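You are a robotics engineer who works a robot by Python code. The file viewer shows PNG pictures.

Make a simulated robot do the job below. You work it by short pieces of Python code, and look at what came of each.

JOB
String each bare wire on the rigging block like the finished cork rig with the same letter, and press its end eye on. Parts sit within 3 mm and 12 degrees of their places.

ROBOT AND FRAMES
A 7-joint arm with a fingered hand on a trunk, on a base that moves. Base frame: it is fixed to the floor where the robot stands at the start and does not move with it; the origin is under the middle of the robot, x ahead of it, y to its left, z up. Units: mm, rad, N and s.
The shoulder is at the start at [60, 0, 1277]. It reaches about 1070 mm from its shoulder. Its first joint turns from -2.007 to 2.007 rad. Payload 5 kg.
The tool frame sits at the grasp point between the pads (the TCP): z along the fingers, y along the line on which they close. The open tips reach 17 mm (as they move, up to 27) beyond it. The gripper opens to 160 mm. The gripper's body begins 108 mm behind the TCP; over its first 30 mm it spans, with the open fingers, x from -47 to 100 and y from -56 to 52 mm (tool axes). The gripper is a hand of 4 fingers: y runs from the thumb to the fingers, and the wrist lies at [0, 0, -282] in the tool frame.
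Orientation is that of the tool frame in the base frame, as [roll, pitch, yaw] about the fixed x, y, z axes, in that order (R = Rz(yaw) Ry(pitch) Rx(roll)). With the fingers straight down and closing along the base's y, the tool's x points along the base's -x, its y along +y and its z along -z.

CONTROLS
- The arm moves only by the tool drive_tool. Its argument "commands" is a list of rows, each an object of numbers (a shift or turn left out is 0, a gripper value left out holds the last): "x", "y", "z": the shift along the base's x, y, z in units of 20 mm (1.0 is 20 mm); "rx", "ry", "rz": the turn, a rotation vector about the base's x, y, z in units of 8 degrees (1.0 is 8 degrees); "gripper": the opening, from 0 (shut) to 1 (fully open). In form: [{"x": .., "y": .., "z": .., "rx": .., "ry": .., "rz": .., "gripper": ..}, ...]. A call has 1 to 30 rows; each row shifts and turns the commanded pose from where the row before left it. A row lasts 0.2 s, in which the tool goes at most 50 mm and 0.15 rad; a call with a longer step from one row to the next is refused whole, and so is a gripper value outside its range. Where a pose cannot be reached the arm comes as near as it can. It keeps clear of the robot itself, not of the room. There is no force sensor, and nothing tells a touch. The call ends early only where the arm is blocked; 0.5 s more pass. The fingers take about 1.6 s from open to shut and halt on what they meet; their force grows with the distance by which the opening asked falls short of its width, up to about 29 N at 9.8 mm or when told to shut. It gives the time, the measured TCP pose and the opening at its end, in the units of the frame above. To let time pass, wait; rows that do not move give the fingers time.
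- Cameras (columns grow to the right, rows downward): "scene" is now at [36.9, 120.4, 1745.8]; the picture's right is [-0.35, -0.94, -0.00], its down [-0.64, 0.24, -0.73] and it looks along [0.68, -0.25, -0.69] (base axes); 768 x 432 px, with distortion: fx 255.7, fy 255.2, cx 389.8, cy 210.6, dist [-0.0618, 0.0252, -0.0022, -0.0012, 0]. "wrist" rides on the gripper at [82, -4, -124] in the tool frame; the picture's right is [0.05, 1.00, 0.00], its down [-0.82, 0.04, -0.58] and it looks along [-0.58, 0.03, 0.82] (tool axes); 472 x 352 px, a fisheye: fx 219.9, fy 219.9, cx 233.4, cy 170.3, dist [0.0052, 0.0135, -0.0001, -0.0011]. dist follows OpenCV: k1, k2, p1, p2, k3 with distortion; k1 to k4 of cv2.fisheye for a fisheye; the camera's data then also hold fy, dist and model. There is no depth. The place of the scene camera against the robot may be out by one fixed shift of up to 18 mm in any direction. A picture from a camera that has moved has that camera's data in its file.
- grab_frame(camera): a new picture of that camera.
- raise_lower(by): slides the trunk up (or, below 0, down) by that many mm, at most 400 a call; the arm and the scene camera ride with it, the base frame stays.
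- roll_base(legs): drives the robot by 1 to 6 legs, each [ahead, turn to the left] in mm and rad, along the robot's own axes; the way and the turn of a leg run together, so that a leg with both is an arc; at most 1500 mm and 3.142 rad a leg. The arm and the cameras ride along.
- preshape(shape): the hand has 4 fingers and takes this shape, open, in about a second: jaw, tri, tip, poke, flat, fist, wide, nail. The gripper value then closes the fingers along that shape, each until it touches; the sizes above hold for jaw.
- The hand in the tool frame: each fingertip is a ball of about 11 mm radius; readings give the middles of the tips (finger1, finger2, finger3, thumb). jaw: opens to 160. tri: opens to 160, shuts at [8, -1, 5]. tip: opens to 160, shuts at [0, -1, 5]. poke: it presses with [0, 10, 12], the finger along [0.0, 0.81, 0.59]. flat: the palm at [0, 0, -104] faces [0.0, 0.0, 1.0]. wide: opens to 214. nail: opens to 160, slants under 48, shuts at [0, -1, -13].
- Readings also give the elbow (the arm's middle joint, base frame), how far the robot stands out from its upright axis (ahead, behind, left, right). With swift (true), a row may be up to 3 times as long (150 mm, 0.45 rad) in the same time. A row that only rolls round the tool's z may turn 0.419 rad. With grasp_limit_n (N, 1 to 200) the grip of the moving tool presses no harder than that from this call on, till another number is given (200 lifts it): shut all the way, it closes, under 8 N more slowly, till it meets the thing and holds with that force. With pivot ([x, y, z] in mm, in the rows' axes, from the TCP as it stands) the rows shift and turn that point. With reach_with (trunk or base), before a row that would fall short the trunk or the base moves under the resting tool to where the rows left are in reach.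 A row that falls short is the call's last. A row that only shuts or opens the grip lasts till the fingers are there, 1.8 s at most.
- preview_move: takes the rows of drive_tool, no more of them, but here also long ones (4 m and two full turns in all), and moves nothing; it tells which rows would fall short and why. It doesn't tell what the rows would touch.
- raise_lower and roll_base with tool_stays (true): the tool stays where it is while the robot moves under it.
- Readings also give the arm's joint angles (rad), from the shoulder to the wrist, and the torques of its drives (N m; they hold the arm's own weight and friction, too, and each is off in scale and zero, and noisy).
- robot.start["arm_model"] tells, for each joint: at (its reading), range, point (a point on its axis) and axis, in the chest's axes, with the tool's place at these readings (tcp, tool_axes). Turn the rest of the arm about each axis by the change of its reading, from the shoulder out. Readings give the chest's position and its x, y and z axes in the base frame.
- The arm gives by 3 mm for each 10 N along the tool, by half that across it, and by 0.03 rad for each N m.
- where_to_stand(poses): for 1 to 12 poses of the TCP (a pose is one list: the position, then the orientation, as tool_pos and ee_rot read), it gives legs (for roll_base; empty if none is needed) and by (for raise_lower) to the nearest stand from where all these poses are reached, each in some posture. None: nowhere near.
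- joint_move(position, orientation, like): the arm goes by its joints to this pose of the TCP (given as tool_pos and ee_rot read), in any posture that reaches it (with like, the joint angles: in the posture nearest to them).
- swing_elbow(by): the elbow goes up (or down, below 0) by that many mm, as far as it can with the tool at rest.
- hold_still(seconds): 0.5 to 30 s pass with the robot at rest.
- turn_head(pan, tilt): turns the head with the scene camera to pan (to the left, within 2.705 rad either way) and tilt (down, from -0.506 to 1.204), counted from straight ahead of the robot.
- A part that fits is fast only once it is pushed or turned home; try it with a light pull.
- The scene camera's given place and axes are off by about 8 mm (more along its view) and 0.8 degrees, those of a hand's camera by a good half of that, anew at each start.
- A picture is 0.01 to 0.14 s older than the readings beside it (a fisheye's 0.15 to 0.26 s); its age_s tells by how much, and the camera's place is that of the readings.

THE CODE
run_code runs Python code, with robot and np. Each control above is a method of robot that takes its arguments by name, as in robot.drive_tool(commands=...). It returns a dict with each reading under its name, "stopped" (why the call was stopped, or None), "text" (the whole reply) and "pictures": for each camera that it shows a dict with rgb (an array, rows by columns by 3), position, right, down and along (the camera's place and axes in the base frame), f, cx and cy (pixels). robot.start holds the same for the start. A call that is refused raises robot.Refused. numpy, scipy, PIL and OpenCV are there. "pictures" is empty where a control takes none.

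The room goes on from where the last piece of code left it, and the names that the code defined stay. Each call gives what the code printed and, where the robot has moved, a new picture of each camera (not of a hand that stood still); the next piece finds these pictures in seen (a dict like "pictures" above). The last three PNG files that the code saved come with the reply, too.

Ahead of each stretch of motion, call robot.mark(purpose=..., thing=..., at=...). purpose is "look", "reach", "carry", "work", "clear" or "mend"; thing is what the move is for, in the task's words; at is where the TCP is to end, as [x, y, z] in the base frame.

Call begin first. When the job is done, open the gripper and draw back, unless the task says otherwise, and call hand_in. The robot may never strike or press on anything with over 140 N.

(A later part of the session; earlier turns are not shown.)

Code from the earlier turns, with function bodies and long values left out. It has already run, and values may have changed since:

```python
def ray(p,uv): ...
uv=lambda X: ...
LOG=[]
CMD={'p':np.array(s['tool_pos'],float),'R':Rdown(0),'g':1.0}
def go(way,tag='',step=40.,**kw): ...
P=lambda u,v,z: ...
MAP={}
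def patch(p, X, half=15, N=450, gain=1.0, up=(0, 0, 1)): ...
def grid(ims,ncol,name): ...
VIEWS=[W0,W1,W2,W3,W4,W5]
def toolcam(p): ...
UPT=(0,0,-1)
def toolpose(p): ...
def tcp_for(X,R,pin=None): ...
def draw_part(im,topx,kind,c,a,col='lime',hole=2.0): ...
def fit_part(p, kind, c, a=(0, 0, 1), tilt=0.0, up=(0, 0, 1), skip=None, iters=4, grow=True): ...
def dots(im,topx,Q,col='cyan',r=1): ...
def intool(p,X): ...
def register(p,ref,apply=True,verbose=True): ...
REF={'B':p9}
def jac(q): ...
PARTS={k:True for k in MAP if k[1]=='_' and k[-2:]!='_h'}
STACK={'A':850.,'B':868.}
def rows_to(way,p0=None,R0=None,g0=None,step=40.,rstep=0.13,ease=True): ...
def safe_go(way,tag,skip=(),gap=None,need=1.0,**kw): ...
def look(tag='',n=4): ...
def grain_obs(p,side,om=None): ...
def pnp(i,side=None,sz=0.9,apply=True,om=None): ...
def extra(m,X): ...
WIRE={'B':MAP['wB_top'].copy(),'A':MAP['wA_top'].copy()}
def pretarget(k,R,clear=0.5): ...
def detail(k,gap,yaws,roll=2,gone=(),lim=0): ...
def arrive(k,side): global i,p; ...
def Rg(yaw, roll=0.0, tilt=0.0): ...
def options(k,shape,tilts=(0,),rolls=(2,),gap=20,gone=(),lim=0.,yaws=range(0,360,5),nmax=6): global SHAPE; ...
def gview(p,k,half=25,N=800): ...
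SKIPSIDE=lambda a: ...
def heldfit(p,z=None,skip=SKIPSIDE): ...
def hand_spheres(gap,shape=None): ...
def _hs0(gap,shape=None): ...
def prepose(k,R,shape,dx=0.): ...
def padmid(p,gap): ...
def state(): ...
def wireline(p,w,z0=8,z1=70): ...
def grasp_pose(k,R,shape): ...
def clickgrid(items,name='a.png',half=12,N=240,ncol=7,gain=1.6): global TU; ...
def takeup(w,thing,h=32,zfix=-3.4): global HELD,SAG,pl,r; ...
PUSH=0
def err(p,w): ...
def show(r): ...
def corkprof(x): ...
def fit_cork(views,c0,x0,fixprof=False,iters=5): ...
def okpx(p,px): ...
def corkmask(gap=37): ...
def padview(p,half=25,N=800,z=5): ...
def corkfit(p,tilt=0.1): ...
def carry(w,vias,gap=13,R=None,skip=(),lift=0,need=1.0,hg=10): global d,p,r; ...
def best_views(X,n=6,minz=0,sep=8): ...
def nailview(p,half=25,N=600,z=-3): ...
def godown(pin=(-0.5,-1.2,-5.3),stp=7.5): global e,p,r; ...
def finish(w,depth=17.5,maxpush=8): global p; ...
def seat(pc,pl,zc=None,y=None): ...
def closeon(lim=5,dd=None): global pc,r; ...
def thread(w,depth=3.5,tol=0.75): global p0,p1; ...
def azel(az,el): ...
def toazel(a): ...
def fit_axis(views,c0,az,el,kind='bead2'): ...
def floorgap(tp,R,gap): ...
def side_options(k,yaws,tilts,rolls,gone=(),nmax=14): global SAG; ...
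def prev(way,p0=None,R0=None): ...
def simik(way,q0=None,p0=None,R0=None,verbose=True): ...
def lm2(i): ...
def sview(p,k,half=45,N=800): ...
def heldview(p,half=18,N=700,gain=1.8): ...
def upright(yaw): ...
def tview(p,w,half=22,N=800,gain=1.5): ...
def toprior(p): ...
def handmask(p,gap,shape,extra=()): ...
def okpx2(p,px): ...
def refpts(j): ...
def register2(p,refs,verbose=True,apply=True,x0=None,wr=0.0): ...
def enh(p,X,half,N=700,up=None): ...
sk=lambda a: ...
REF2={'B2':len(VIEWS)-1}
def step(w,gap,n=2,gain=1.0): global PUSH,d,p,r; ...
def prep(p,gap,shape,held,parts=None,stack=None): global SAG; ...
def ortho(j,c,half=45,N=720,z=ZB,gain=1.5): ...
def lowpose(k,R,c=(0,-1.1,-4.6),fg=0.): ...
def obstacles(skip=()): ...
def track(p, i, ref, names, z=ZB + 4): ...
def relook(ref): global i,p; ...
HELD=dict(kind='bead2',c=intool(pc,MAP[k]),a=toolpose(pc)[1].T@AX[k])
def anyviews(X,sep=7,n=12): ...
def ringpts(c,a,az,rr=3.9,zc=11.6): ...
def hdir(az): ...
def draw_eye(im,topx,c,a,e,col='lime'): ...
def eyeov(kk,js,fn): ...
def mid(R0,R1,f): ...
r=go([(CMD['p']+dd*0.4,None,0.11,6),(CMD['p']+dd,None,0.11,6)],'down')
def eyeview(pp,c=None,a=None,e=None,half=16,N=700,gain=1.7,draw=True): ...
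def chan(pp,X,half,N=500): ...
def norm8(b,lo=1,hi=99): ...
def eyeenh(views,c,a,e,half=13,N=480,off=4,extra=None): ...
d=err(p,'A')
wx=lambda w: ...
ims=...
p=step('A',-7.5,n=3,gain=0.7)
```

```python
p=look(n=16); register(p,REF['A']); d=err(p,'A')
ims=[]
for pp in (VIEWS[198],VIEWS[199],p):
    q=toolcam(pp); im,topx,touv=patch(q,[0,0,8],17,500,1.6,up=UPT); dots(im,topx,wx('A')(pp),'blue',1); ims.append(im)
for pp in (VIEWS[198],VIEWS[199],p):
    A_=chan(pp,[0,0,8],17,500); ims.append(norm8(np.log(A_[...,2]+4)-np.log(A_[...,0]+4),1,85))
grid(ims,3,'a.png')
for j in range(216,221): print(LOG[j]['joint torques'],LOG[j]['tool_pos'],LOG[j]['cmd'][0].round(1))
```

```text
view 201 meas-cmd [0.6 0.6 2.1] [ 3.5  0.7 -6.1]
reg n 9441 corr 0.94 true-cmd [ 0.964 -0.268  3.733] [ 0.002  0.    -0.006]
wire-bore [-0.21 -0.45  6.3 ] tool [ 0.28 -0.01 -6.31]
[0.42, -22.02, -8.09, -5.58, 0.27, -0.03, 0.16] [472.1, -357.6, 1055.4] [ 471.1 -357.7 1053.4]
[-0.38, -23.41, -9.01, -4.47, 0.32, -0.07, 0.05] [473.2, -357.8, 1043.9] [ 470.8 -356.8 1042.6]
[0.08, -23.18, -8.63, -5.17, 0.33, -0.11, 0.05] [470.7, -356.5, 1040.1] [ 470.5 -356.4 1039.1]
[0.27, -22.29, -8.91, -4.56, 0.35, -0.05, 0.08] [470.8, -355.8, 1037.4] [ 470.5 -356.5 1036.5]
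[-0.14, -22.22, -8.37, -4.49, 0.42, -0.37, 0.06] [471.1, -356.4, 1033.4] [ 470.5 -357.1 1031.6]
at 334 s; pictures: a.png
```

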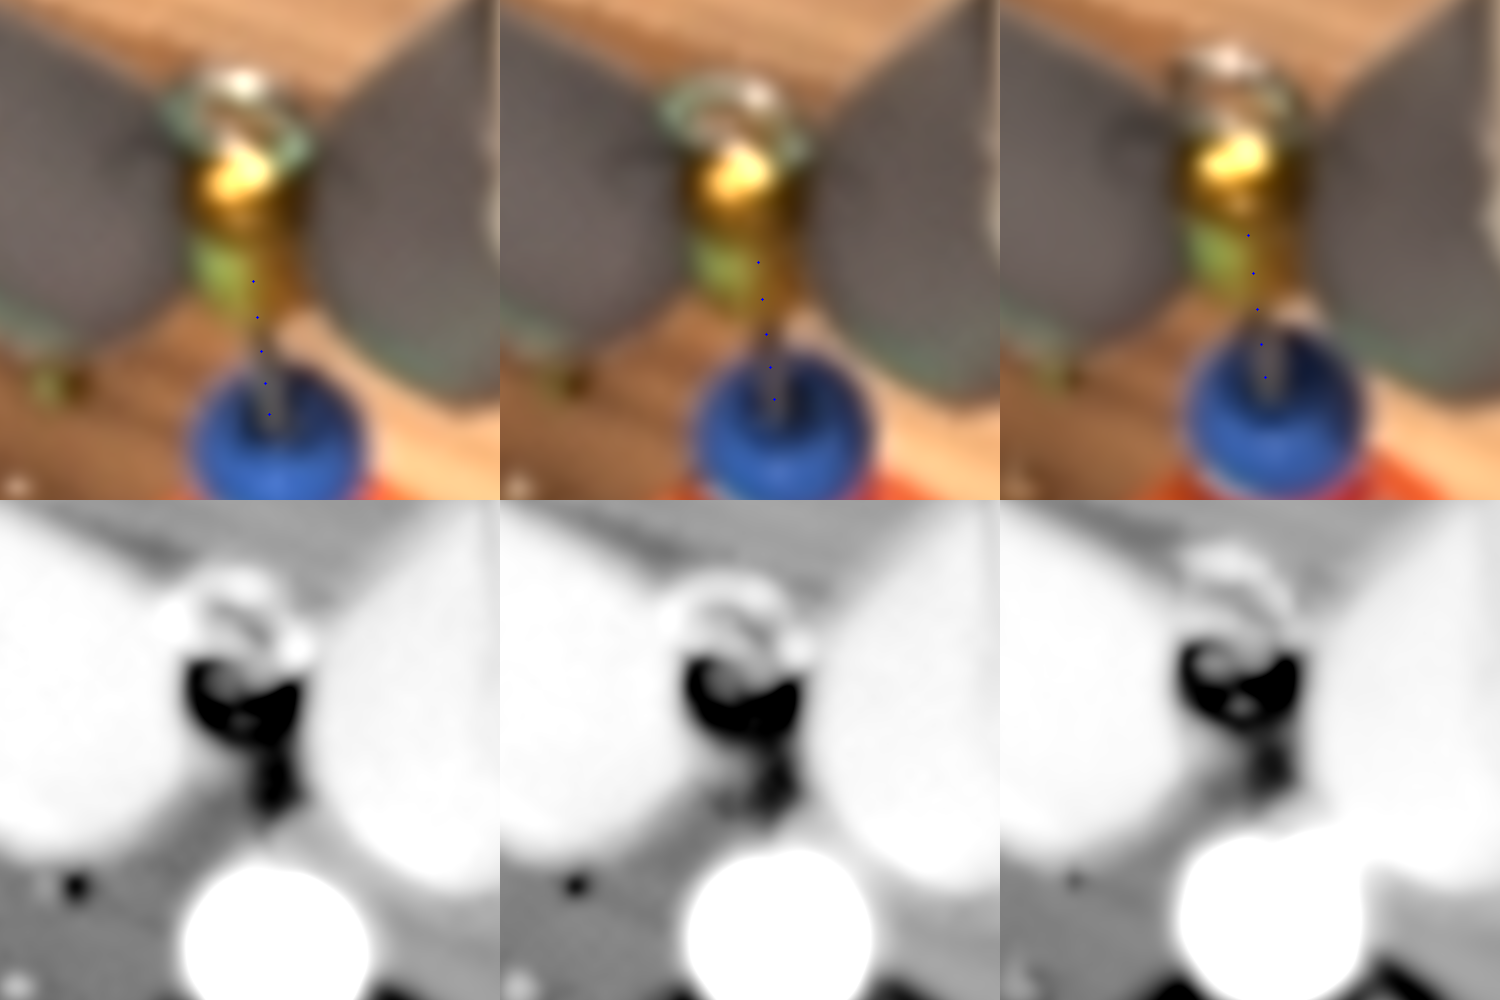

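```python
def pressview(pp,w,half=17,N=500,c=(0,0,8)):
    q=toolcam(pp); im,topx,touv=patch(q,c,half,N,1.6,up=UPT); dots(im,topx,wx(w)(pp),'blue',1); return im
def press(w,dz,lim=None,n=4,dxy=(0,0)):
    global p,d,r,PUSH
    q0=np.array(LOG[-1]['joint torques']); t=CMD['p']+[dxy[0],dxy[1],-dz]
    kw={} if lim is None else dict(grasp_limit_n=lim)
    way=([(CMD['p'],None,0.0,5)]*2 if lim else [])+[(t,None,0.0,abs(dz)/n+1e-3)]
    r=go(way,'press',**kw); p=look(n=8)
    if w in REF2:
        ref=VIEWS[REF2[w]]; p['hm']=ref['hm']; p['parts']=dict(PARTS); p['stack']=dict(STACK); register2(p,[REF2[w]])
    else: register(p,REF[w])
    d=err(p,w)
    J=jac(r['joint angles'])[:3,:4]/1e3; F=np.linalg.solve(J@J.T+0.02*np.diag([1,1,0]),J@(np.array(r['joint torques'])-q0)[:4]); PUSH=-F[2]
    print('push change %.1f N'%PUSH,r['joint torques'],r['fingertips'][1],r['fingertips'][3],r['finger_gap'])
print(rows_to([(CMD['p'],None,0.0,5)]*2+[(CMD['p']+[0,0,-5],None,0.0,1.26)])[0])
pb=p
press('A',5,lim=22,dxy=(-0.1,-0.3))
grid([pressview(pb,'A'),pressview(p,'A')],2,'a.png')
```

```text
[{'x': 0.0, 'y': 0.0, 'z': 0.0, 'rx': 0.0, 'ry': 0.0, 'rz': 0.0, 'gripper': 0.0}, {'x': 0.0, 'y': 0.0, 'z': 0.0, 'rx': 0.0, 'ry': 0.0, 'rz': 0.0, 'gripper': 0.0}, {'x': 0.0, 'y': 0.0, 'z': -0.0625, 'rx': 0.0, 'ry': 0.0, 'rz': 0.0, 'gripper': 0.0}, {'x': 0.0, 'y': 0.0, 'z': -0.0625, 'rx': 0.0, 'ry': 0.0, 'rz': 0.0, 'gripper': 0.0}, {'x': 0.0, 'y': 0.0, 'z': -0.0625, 'rx': 0.0, 'ry': 0.0, 'rz': 0.0, 'gripper': 0.0}, {'x': 0.0, 'y': 0.0, 'z': -0.0625, 'rx': 0.0, 'ry': 0.0, 'rz': 0.0, 'gripper': 0.0}]
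t 335.2 gap 7.2 stopped None log 221
view 202 meas-cmd [ 1.6 -0.1  4.4] [ 1.3  0.6 -4.5]
reg n 9359 corr 0.94 true-cmd [ 1.148 -0.387  4.95 ] [ 0.001 -0.    -0.006]
wire-bore [-0.29 -0.02 10.08] tool [  0.29   0.65 -10.06]
push change 10.5 N [0.34, -19.57, -6.65, -4.15, 0.32, -0.37, 0.05] [0.3, 12.8, 6.0] [1.0, -14.2, 2.8] 7.2
at 335 s; pictures: scene, wrist, a.png
```

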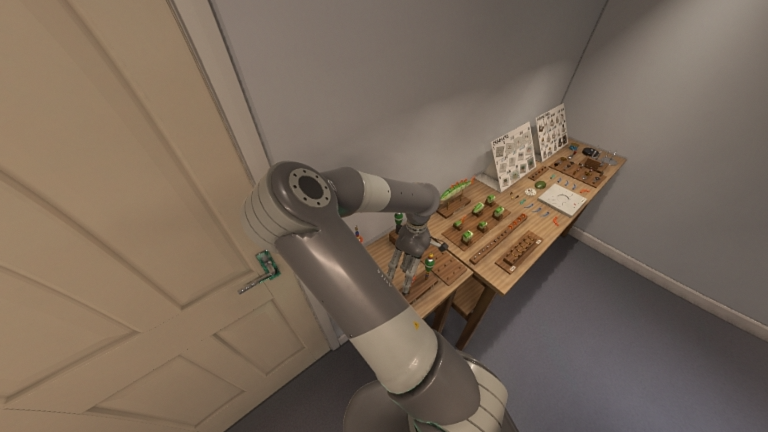

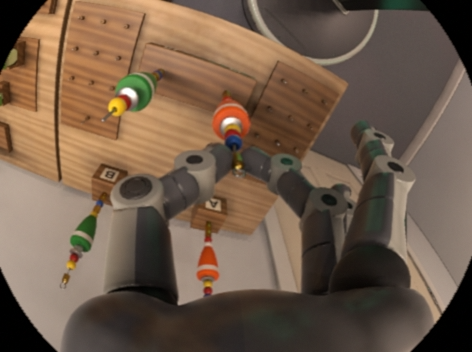

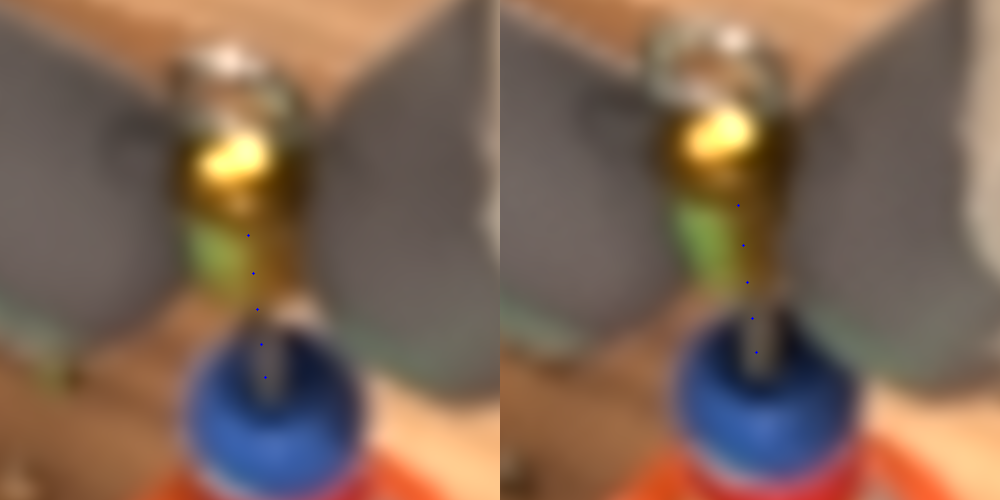

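```python
robot.mark(purpose='work',thing='press end eye on wire A',at=list(CMD['p']+[0,0,2]))
r=go([(CMD['p']+[0,0,2],None,0.0,2.1),(CMD['p']+[0,0,2],None,0.12,5)],'let go')
pb=p; p=look(n=16); register(p,REF['A']); print(r['fingertips'],r['joint torques'])
grid([pressview(pb,'A',N=700),pressview(p,'A',N=700)],2,'a.png')
```

```text
t 336.9 gap 18.4 stopped None log 222
view 203 meas-cmd [1.  0.1 0.3] [ 1.6  1.8 -3.7]
reg n 9375 corr 0.93 true-cmd [ 1.007 -0.738  1.377] [ 0.001  0.001 -0.006]
[[30.5, 122.6, -13.5], [-0.2, 20.7, 6.0], [-30.4, 122.7, -13.3], [-0.5, -21.0, 4.2]] [-0.13, -23.26, -8.55, -4.74, 0.37, -0.03, 0.16]
at 337 s; pictures: scene, wrist, a.png
```

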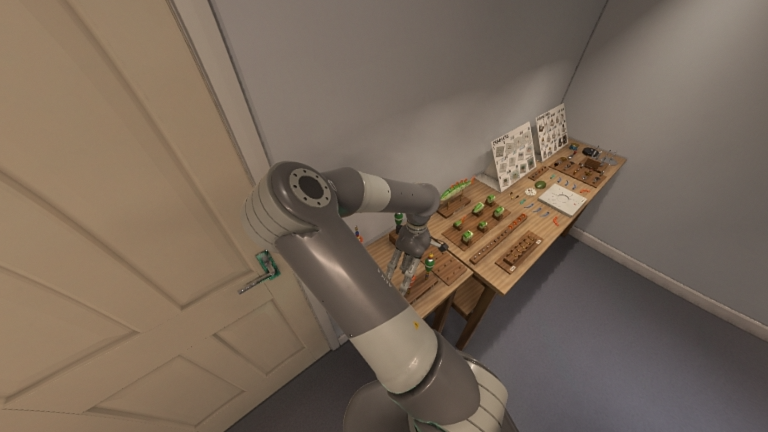

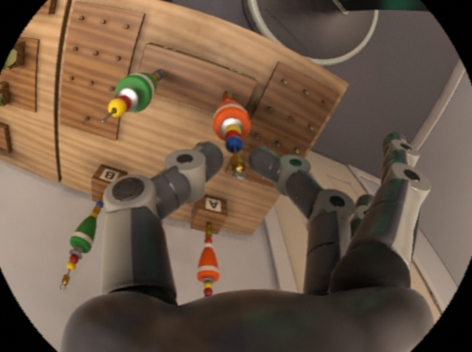

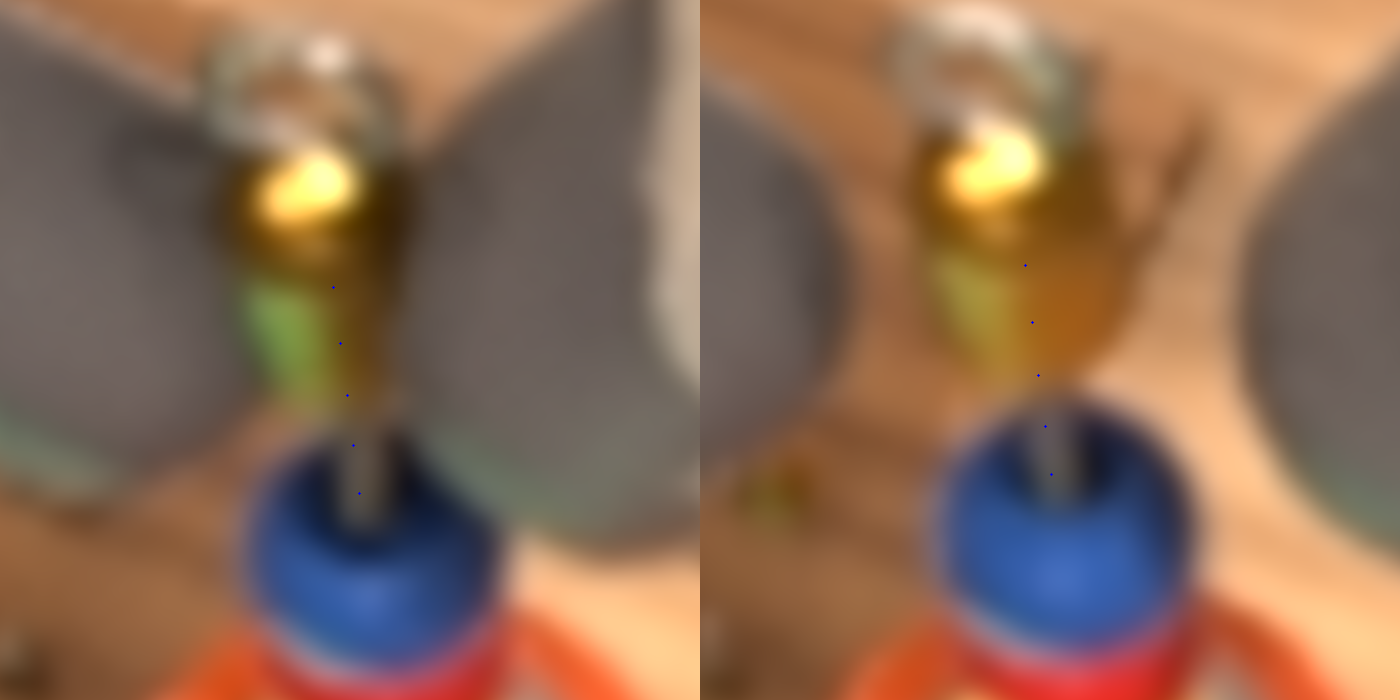

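```python
def eyeworld(pp,w,depth,lean=(0,0),az=92,half=18,N=700,gain=1.5,off=(0,0),zc=2):
    a=P(lean[0],lean[1],1)-P(0,0,0); a=a/np.linalg.norm(a); c=WIRE[w]+P(off[0],off[1],0)-P(0,0,0)+a*(7.75-depth)
    im,topx,touv=patch(pp,WIRE[w]+[0,0,zc],half,N,gain); draw_eye(im,topx,c,a,hdir(az)); dots(im,topx,[WIRE[w]-[0,0,h_] for h_ in (0,5,10,15,20)],'blue',1)
    return im,c,a
grid([eyeworld(p,'A',4.3)[0],eyeworld(p,'A',4.3,lean=(0,0.06))[0]],2,'a.png')
```

```text
at 337 s; pictures: a.png
```

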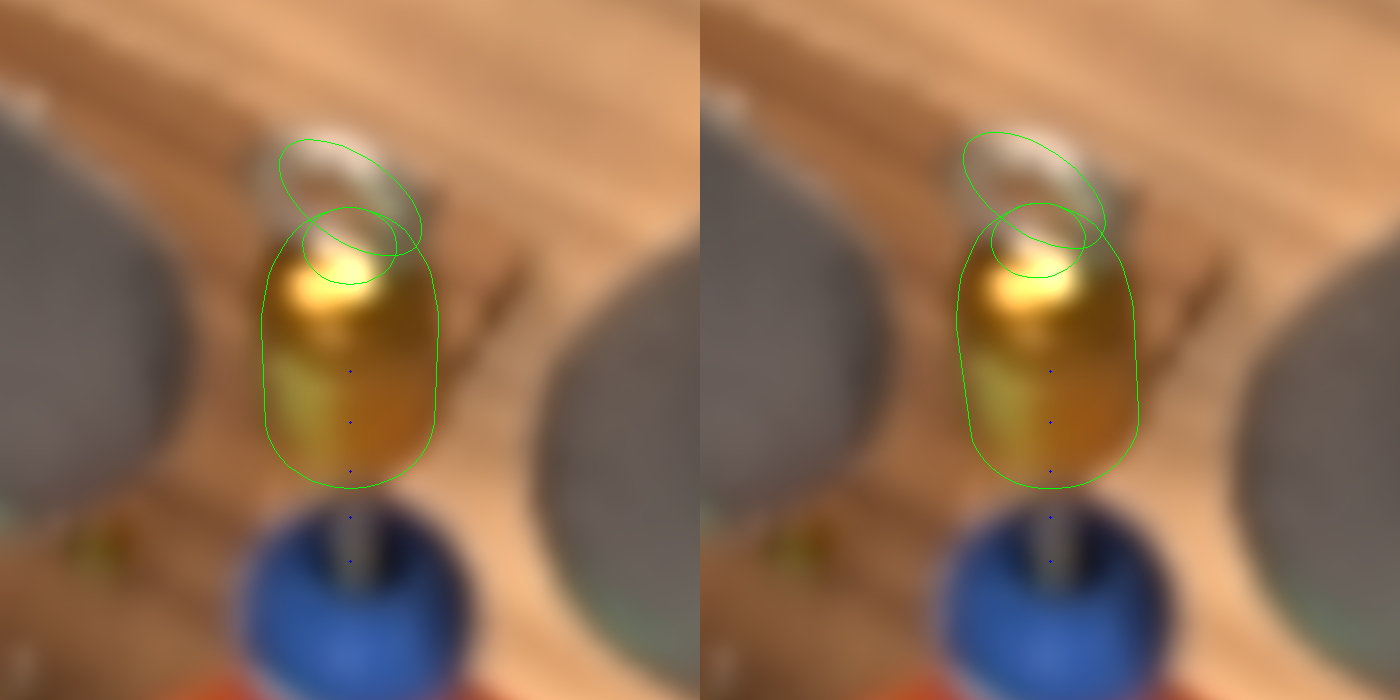

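```python
print({n:uv(MAP[n]).round(1) for n in MAP if n in('eyeA','eyeB')})
def fit2(pp,kind,c):
    o=fit_part(pp,kind,c,iters=5); return o
def relgap(j,base,zb,ze,beadk='bead'):
    pp=VIEWS[j]; ob=fit_part(pp,beadk,base+[0,0,zb],iters=6); oe=fit_part(pp,'eye',base+[0,0,ze],iters=6,grow=False)
    def zon(o):
        dd=ray(pp,o['uv']); s=((base-pp['position'])[:2]@dd[:2])/(dd[:2]@dd[:2]); return (pp['position']+dd*s)[2]
    im,topx,touv=patch(pp,base+[0,0,(zb+ze)/2+3],26,380,1.3); draw_part(im,topx,beadk,ob['c'],[0,0,1.]); draw_eye(im,topx,oe['c'],[0,0,1.],hdir(90))
    print(j,'bead z %.1f eye z %.1f diff %.1f'%(zon(ob),zon(oe),zon(oe)-zon(ob)),'q %.2f %.2f'%(ob['q'],oe['q'])); return im
ims=[relgap(j,P(772,-410,0),1030,1055,'bead2') for j in (158,99,95,59,3,106)]+[relgap(j,P(770,-199,0),1029,1053) for j in (8,)]
grid(ims,4,'a.png')
```

```text
{'eyeB': array([ 771.4, -410.2, 1054.1]), 'eyeA': array([ 769.7, -200. , 1053.7])}
158 bead z 1030.0 eye z 1055.5 diff 25.5 q 0.17 0.14
99 bead z 1029.2 eye z 1055.0 diff 25.8 q 0.16 0.12
95 bead z 1029.7 eye z 1054.8 diff 25.0 q 0.12 0.11
59 bead z 1029.5 eye z 1055.6 diff 26.1 q 0.13 0.15
3 bead z 1028.9 eye z 1055.5 diff 26.6 q 0.15 0.16
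106 bead z 1030.4 eye z 1055.6 diff 25.1 q 0.09 0.14
8 bead z 1028.9 eye z 1054.1 diff 25.3 q 0.11 0.16
at 337 s; pictures: a.png
```

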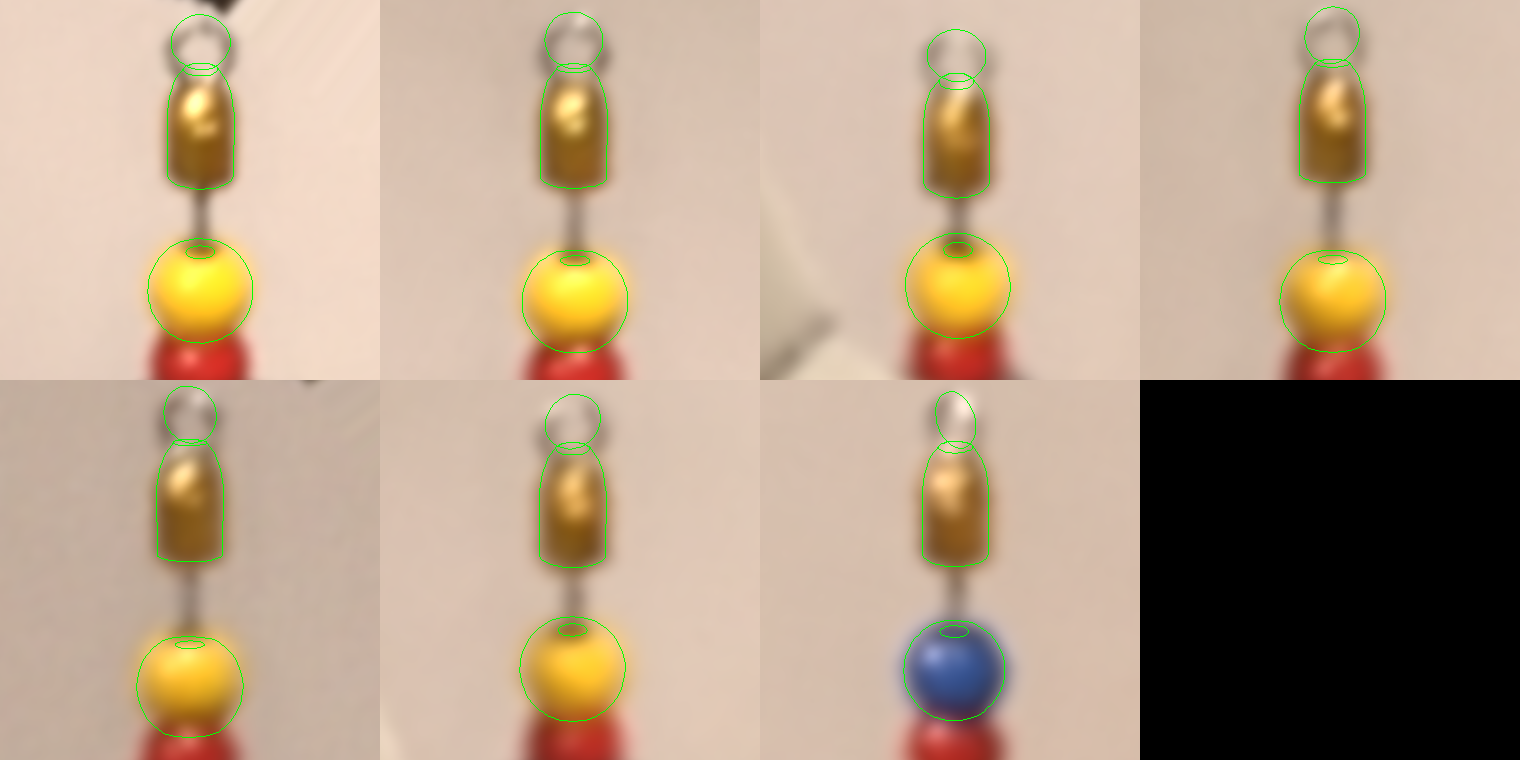

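```python
ims=[]
def beadz(j,w,kind,z0=1002):
    pp=VIEWS[j]; base=WIRE[w]*[1,1,0]; ob=fit_part(pp,kind,base+[0,0,z0],iters=6)
    dd=ray(pp,ob['uv']); s=((base-pp['position'])[:2]@dd[:2])/(dd[:2]@dd[:2]); X=pp['position']+dd*s
    im,topx,touv=patch(pp,base+[0,0,1012],24,380,1.3); draw_part(im,topx,kind,ob['c'],[0,0,1.]); dots(im,topx,[WIRE[w]],'red',1)
    print(j,w,'z %.1f lateral %.1f el %.0f q %.2f'%(X[2],np.linalg.norm((X-base)[:2]),np.degrees(np.arcsin(-dd[2])),ob['q'])); ims.append(im)
for j in (196,198,203): beadz(j,'B','bead2')
for j in (196,198,203): beadz(j,'A','bead')
print(best_views(WIRE['A']-[0,0,25],n=20))
grid(ims,3,'a.png')
```

```text
196 B z 1002.4 lateral 0.4 el 63 q 0.21
198 B z 1002.7 lateral 0.2 el 61 q 0.16
203 B z 1002.5 lateral 0.1 el 59 q 0.17
196 A z 1002.0 lateral 0.4 el 65 q 0.16
198 A z 1002.5 lateral 0.5 el 63 q 0.14
203 A z 1002.4 lateral 0.6 el 61 q 0.09
[(189, 172, 78), (28, 206, 66), (159, 218, 45)]
at 337 s; pictures: a.png
```

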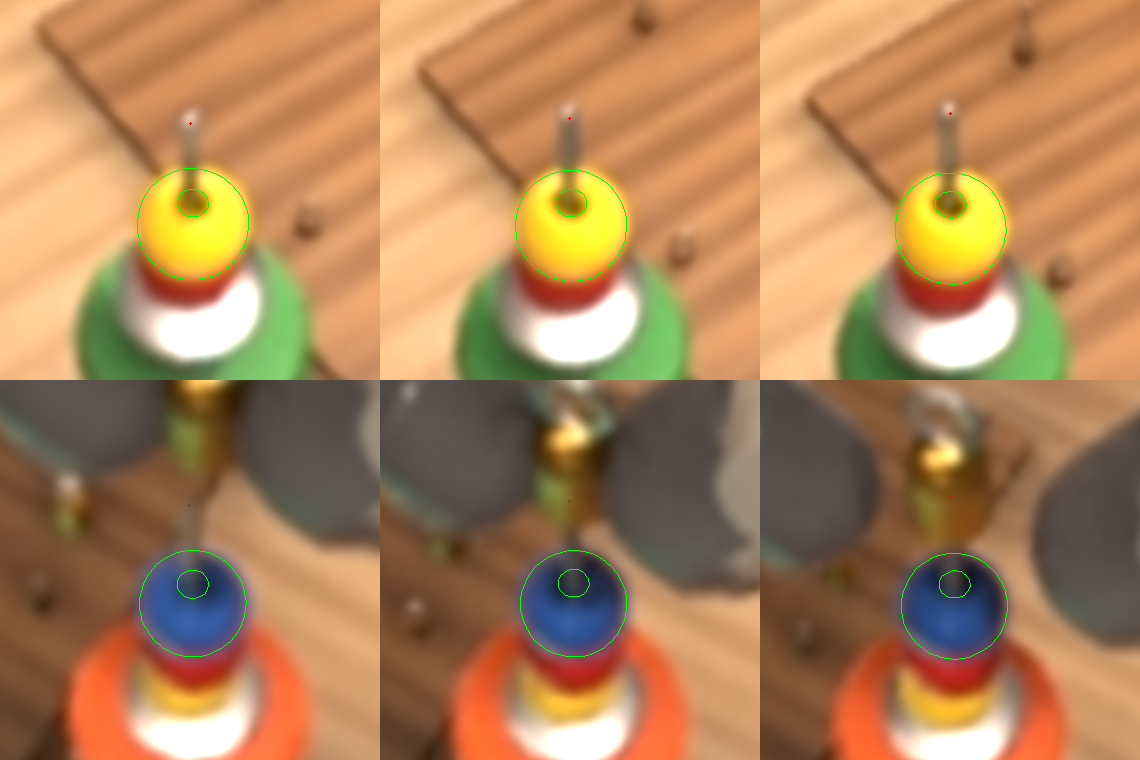

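```python
RP=Rg(2,3.5); NOTCH=np.array([0.1,-0.4,16.7])
ringA=WIRE['A']+[0,0,-4.5+18.3]+(P(0,0.25,0)-P(0,0,0))
t=tcp_for(ringA+[0,0,4.5],RP,NOTCH)-np.array([0.7,-0.7,0])
print(uv(t),uv(CMD['p']))
way=[(t-[0,0,8],RP,0.12,9),(t,RP,0.06,9),(t,RP,0.0,9)]
simik(way)
robot.mark(purpose='work',thing='press end eye on wire A',at=list(t-[0,0,18]))
r=safe_go(way,'above eye A',skip=['wireA'],need=2,grasp_limit_n=200)
p=look(n=8); register(p,REF['A']); print('ring in tool',intool(p,ringA).round(2),r['fingertips'],r['joint torques'])
def notchview(pp,w,depth,half=24,N=700,az=92):
    q=toolcam(pp); im,topx,touv=patch(q,[0,0,22],half,N,1.6,up=UPT); tR=toolpose(pp)[1]
    draw_eye(im,topx,intool(pp,WIRE[w]+[0,0,7.75-depth]),tR.T@[0,0,1.],tR.T@hdir(az)); dots(im,topx,wx(w)(pp),'blue',1); dots(im,topx,[[0,0,5]],'red',2)
    return im
grid([notchview(p,'A',4.5),patch(toolcam(p),[0,0,22],24,700,1.6,up=UPT)[0]],2,'a.png')
```

```text
[ 529.819 -261.305 1061.666] [ 529.451 -262.081 1028.551]
[-0.74  0.88 -1.32  2.15  0.69  1.3   2.82] elbow [ 467.   66. 1517.] wrist [ 531. -279. 1335.]
[-0.75  0.87 -1.34  2.15  0.67  1.31  2.83] elbow [ 463.   67. 1521.] wrist [ 531. -279. 1343.]
[-0.75  0.87 -1.34  2.15  0.67  1.31  2.83] elbow [ 463.   67. 1521.] wrist [ 531. -279. 1343.]
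clear [(13.2, 'stackA', 'thumb'), (34.3, 'stackA', 'thumb'), (39.5, 'stackA', 'thumb')]
t 339.2 gap 0.0 stopped None log 223
view 204 meas-cmd [ 0.2 -0.3  0.8] [-0.7  1.3 -2.9]
reg n 8381 corr 0.95 true-cmd [ 0.283 -0.417  1.079] [-0.001 -0.001 -0.003]
ring in tool [-0.3  -0.6  20.07] [[30.2, 121.4, -10.9], [-0.5, 6.5, 5.8], [-29.1, 121.1, -10.6], [-0.2, -10.0, 4.2]] [0.26, -22.8, -9.51, -6.08, 0.39, -0.04, 0.12]
at 339 s; pictures: scene, wrist, a.png
```

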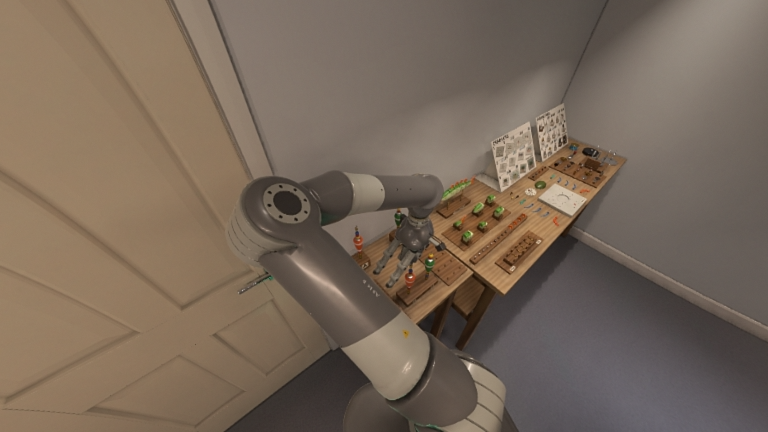

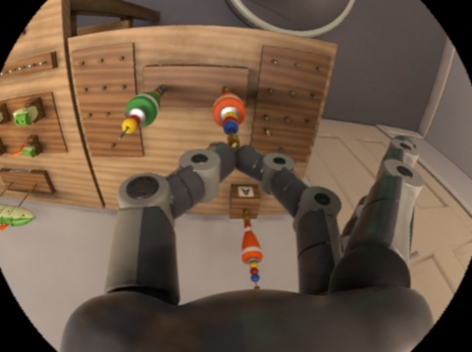

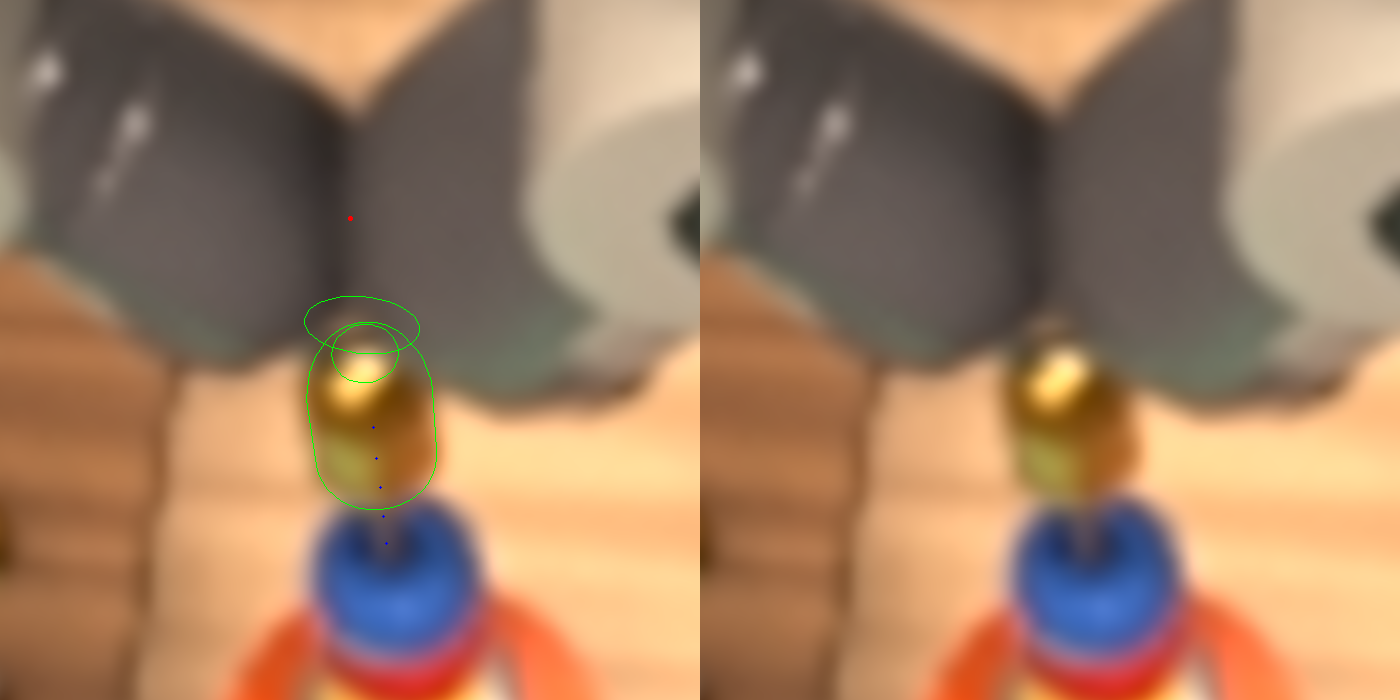

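```python
def press2(w,dz,n=5,dxy=(0,0),depth=4.5):
    global p,r,PUSH
    q0=np.array(LOG[-1]['joint torques']); r=go([(CMD['p']+[dxy[0],dxy[1],-dz],None,None,abs(dz)/n+.05)],'press'); p=look(n=8)
    if w in REF2:
        ref=VIEWS[REF2[w]]; p['hm']=ref['hm']; p['parts']=dict(PARTS); p['stack']=dict(STACK); register2(p,[REF2[w]])
    else: register(p,REF[w])
    J=jac(r['joint angles'])[:3,:4]/1e3; F=np.linalg.solve(J@J.T+0.02*np.diag([1,1,0]),J@(np.array(r['joint torques'])-q0)[:4]); PUSH=-F[2]
    print('push change %.1f N'%PUSH,r['joint torques'],r['fingertips'][1],r['fingertips'][3],'tcp',uv(toolpose(p)[0]).round(2),'tip in tool',intool(p,WIRE[w]).round(2))
press2('A',9,n=6,dxy=(0.0,-0.3))
grid([notchview(p,'A',4.5),notchview(p,'A',9),patch(toolcam(p),[0,0,22],24,700,1.6,up=UPT)[0]],3,'a.png')
```

```text
t 340.9 gap 0.0 stopped None log 224
view 205 meas-cmd [ 0.4 -0.8  3. ] [ 0.   0.1 -3.7]
reg n 8327 corr 0.95 true-cmd [ 0.899 -1.114  4.12 ] [-0.    -0.003 -0.004]
push change 7.1 N [0.21, -20.08, -8.34, -4.01, 0.28, -0.43, 0.11] [-0.5, 6.5, 5.8] [-0.2, -10.0, 4.2] tcp [ 530.97 -262.52 1056.79] tip in tool [ 0.52 -0.47 27.94]
at 341 s; pictures: scene, wrist
```

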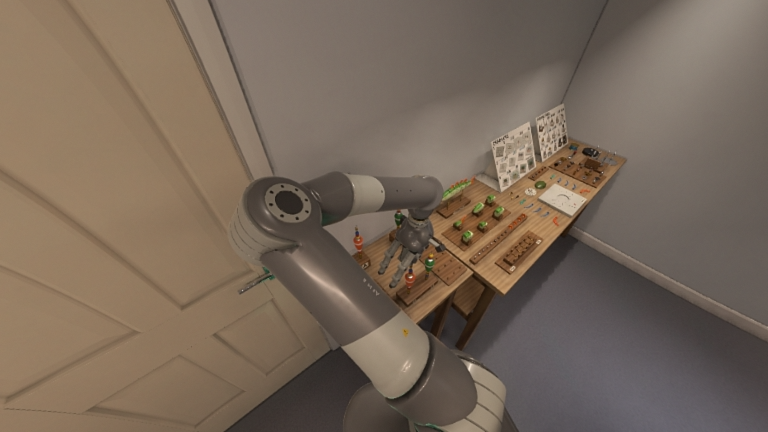

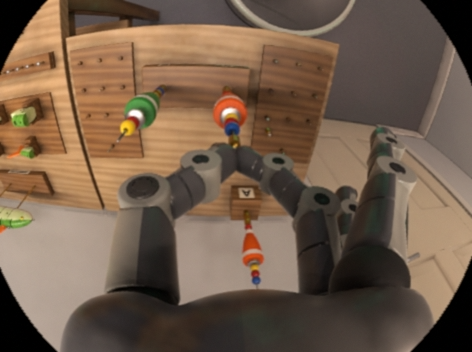

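```python
grid([notchview(p,'A',4.5,N=500,half=20),notchview(p,'A',9,N=500,half=20),patch(toolcam(p),[0,0,22],20,500,1.6,up=UPT)[0]],3,'a.png')
```

```text
at 341 s; pictures: a.png
```

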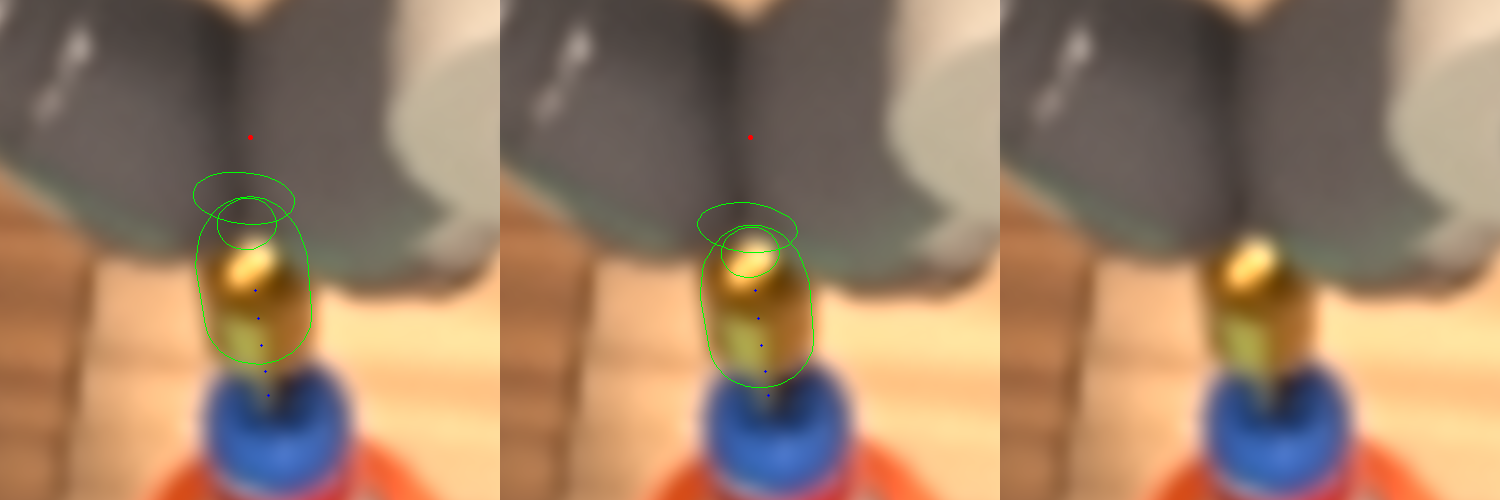

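```python
press2('A',5,n=4)
grid([notchview(p,'A',9,N=500,half=20),patch(toolcam(p),[0,0,22],20,500,1.6,up=UPT)[0]],2,'a.png')
```

```text
t 342.2 gap 0.0 stopped None log 225
view 206 meas-cmd [ 1.7 -0.8  5.2] [ 1.6 -1.6 -3.2]
reg n 8330 corr 0.95 true-cmd [ 1.345 -0.623  5.832] [-0.001 -0.004 -0.004]
push change 4.6 N [1.81, -19.54, -7.12, -3.38, 0.02, -0.57, 0.05] [0.0, 6.9, 5.0] [-0.1, -9.8, 3.6] tcp [ 531.31 -261.96 1053.5 ] tip in tool [ 0.91 -0.81 24.62]
at 342 s; pictures: scene, wrist, a.png
```

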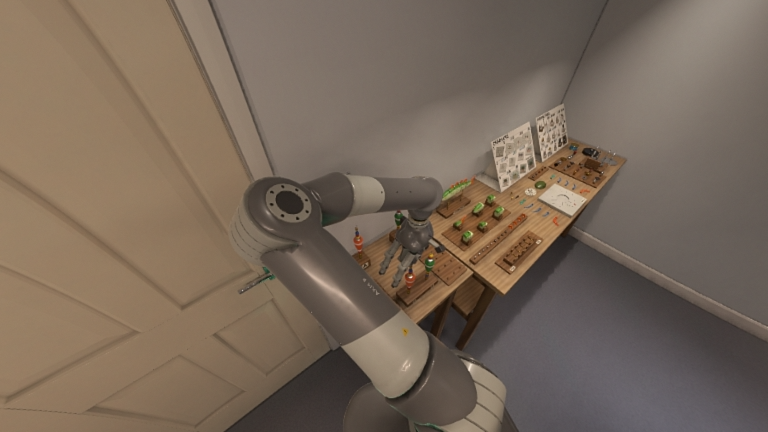

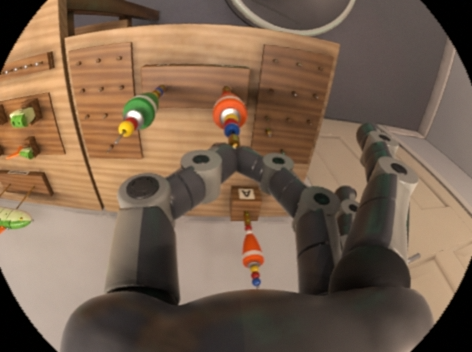

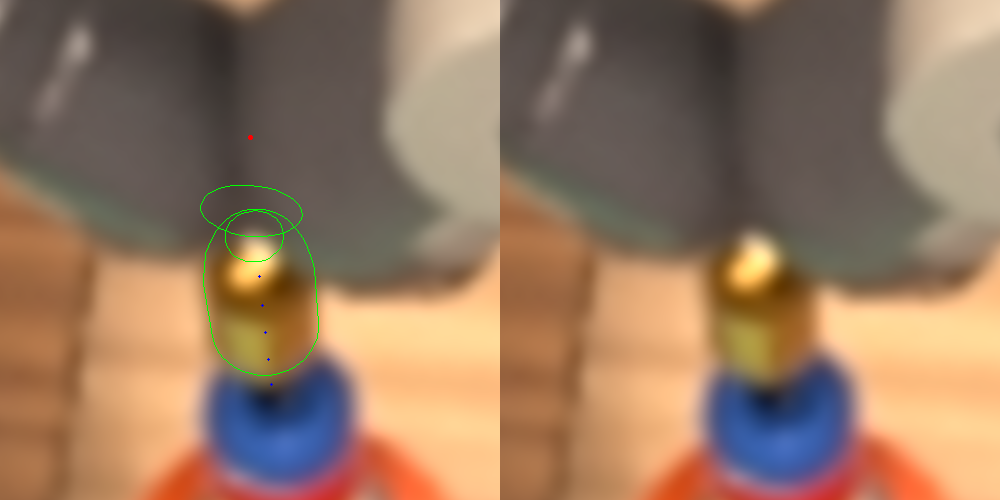

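```python
pb=p
press2('A',3,n=3,dxy=(-0.4,0))
grid([notchview(pb,'A',10.2,N=500,half=20),notchview(p,'A',10.2,N=500,half=20),patch(toolcam(p),[0,0,22],20,500,1.6,up=UPT)[0]],3,'a.png')
```

```text
t 343.3 gap 0.0 stopped None log 226
view 207 meas-cmd [ 2.  -0.7  6.7] [-0.3 -2.1 -3.8]
reg n 8301 corr 0.95 true-cmd [ 2.21  -0.408  6.956] [-0.001 -0.004 -0.004]
push change 3.6 N [1.14, -18.57, -6.18, -3.18, 0.17, -0.7, 0.12] [-0.1, 6.0, 5.7] [0.0, -10.7, 3.7] tcp [ 531.73 -261.66 1051.62] tip in tool [ 1.33 -0.97 22.73]
at 343 s; pictures: scene, wrist, a.png
```

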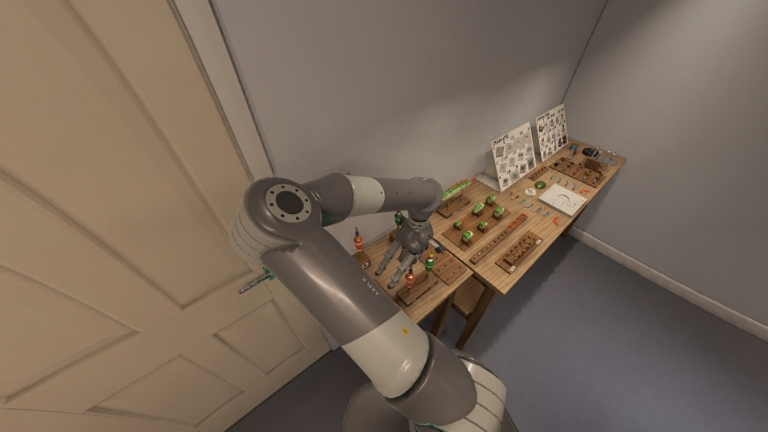

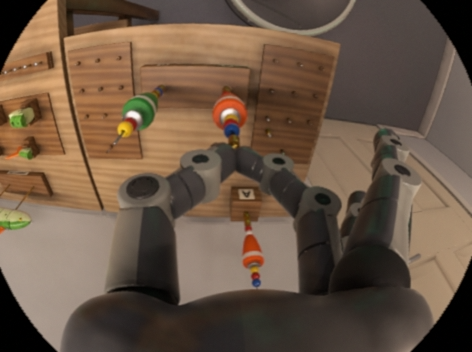

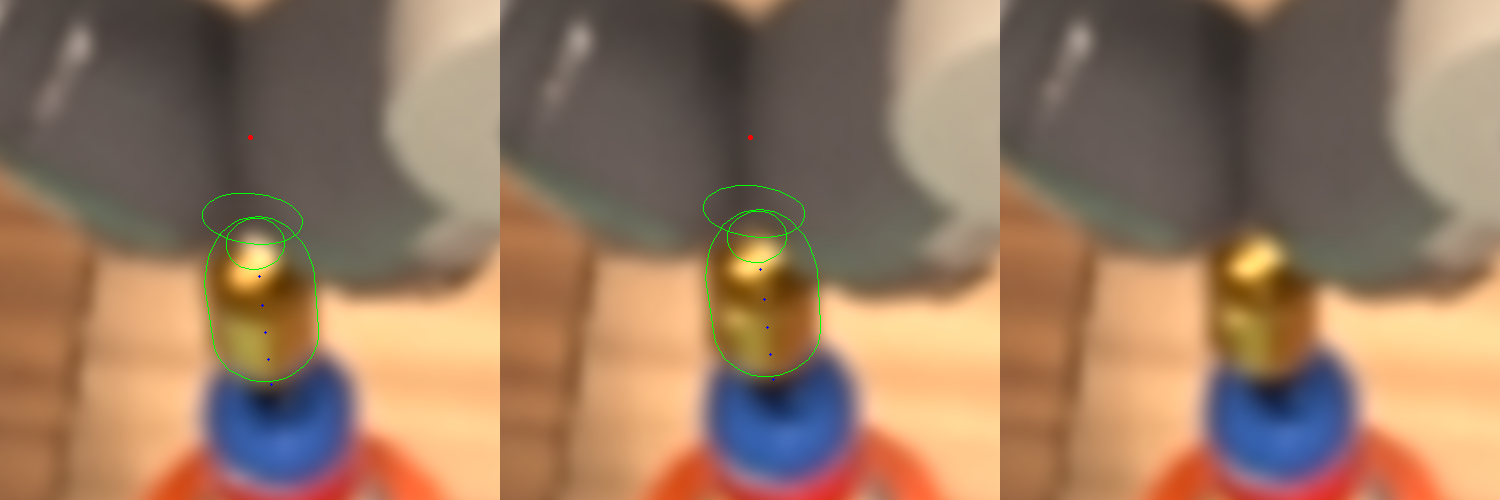

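```python
c0=CMD['p'].copy(); tz=tcp_for(WIRE['A']+[0,0,-10.2+9.5],RP,np.array([0,-0.5,5.]))-np.array([0.8,-0.6,0.3])
print(uv(c0),uv(tz))
robot.mark(purpose='work',thing='try end eye on wire A with a light pull',at=list(tz+[0,0,5]))
r=go([(c0+[0,0,7],None,0.0,4),(c0+[0,0,7],None,0.12,4),(tz,None,0.12,8)],'around eye A')
p=look(n=12); register(p,REF['A']); print(intool(p,WIRE['A']).round(2),r['fingertips']); pa=p
grid([eyeworld(p,'A',10.2)[0],patch(p,WIRE['A']+[0,0,2],18,700,1.5)[0]],2,'a.png')
```

```text
[ 529.483 -261.675 1044.666] [ 529.603 -260.864 1030.694]
t 345.5 gap 20.1 stopped None log 227
view 208 meas-cmd [1.5 0.6 0.3] [ 0.1  1.2 -1.7]
reg n 8136 corr 0.94 true-cmd [ 1.142 -0.642  3.09 ] [ 0.001  0.    -0.003]
[ 0.37 -0.31  4.9 ] [[30.1, 124.3, -15.4], [0.0, 20.1, 5.8], [-30.0, 122.8, -12.9], [-0.6, -21.8, 4.0]]
at 345 s; pictures: scene, wrist, a.png
```

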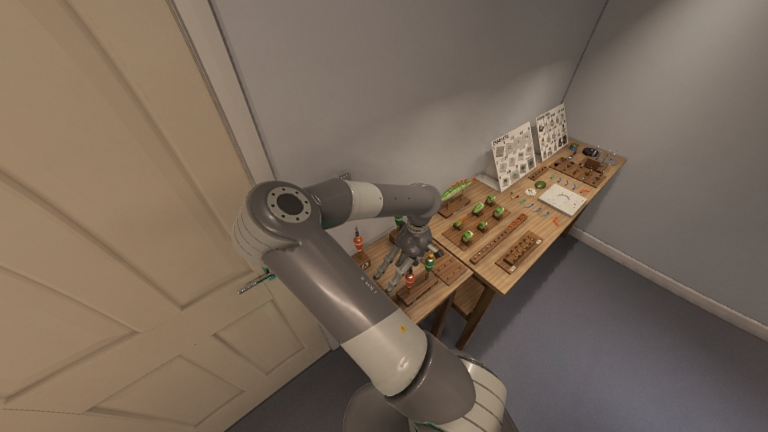

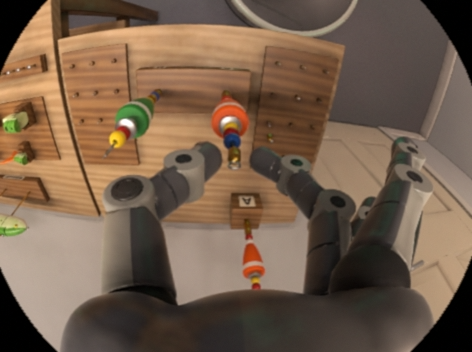

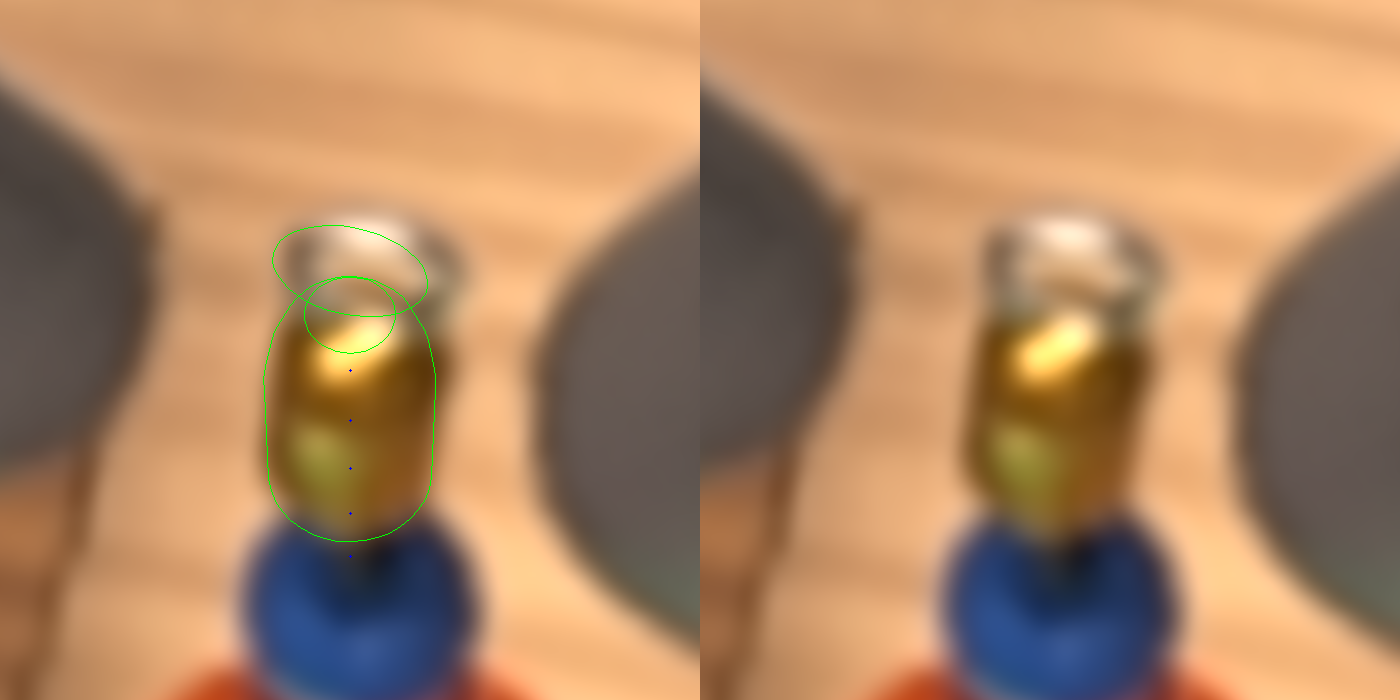

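```python
c0=CMD['p'].copy()
r=go([(c0,None,0.0,5),(c0+[0,0,5],None,0.0,1.3)],'light pull',grasp_limit_n=3)
p=look(n=12); register(p,REF['A']); print(intool(p,WIRE['A']).round(2),r['fingertips'],r['joint torques'])
grid([eyeworld(p,'A',10.2)[0],patch(p,WIRE['A']+[0,0,2],18,700,1.5)[0]],2,'a.png')
```

```text
t 347.3 gap 5.3 stopped None log 228
view 209 meas-cmd [0.7 0.2 0. ] [-1.4  1.6 -3.3]
reg n 8169 corr 0.95 true-cmd [ 1.212 -0.597 -0.084] [-0.001  0.    -0.003]
[ 0.44 -0.46  6.72] [[29.9, 111.9, -4.9], [-0.2, 13.5, 6.6], [-29.2, 111.5, -4.1], [0.4, -15.6, 3.7]] [-0.55, -23.86, -9.65, -4.76, 0.11, -0.06, 0.13]
at 347 s; pictures: scene, wrist, a.png
```

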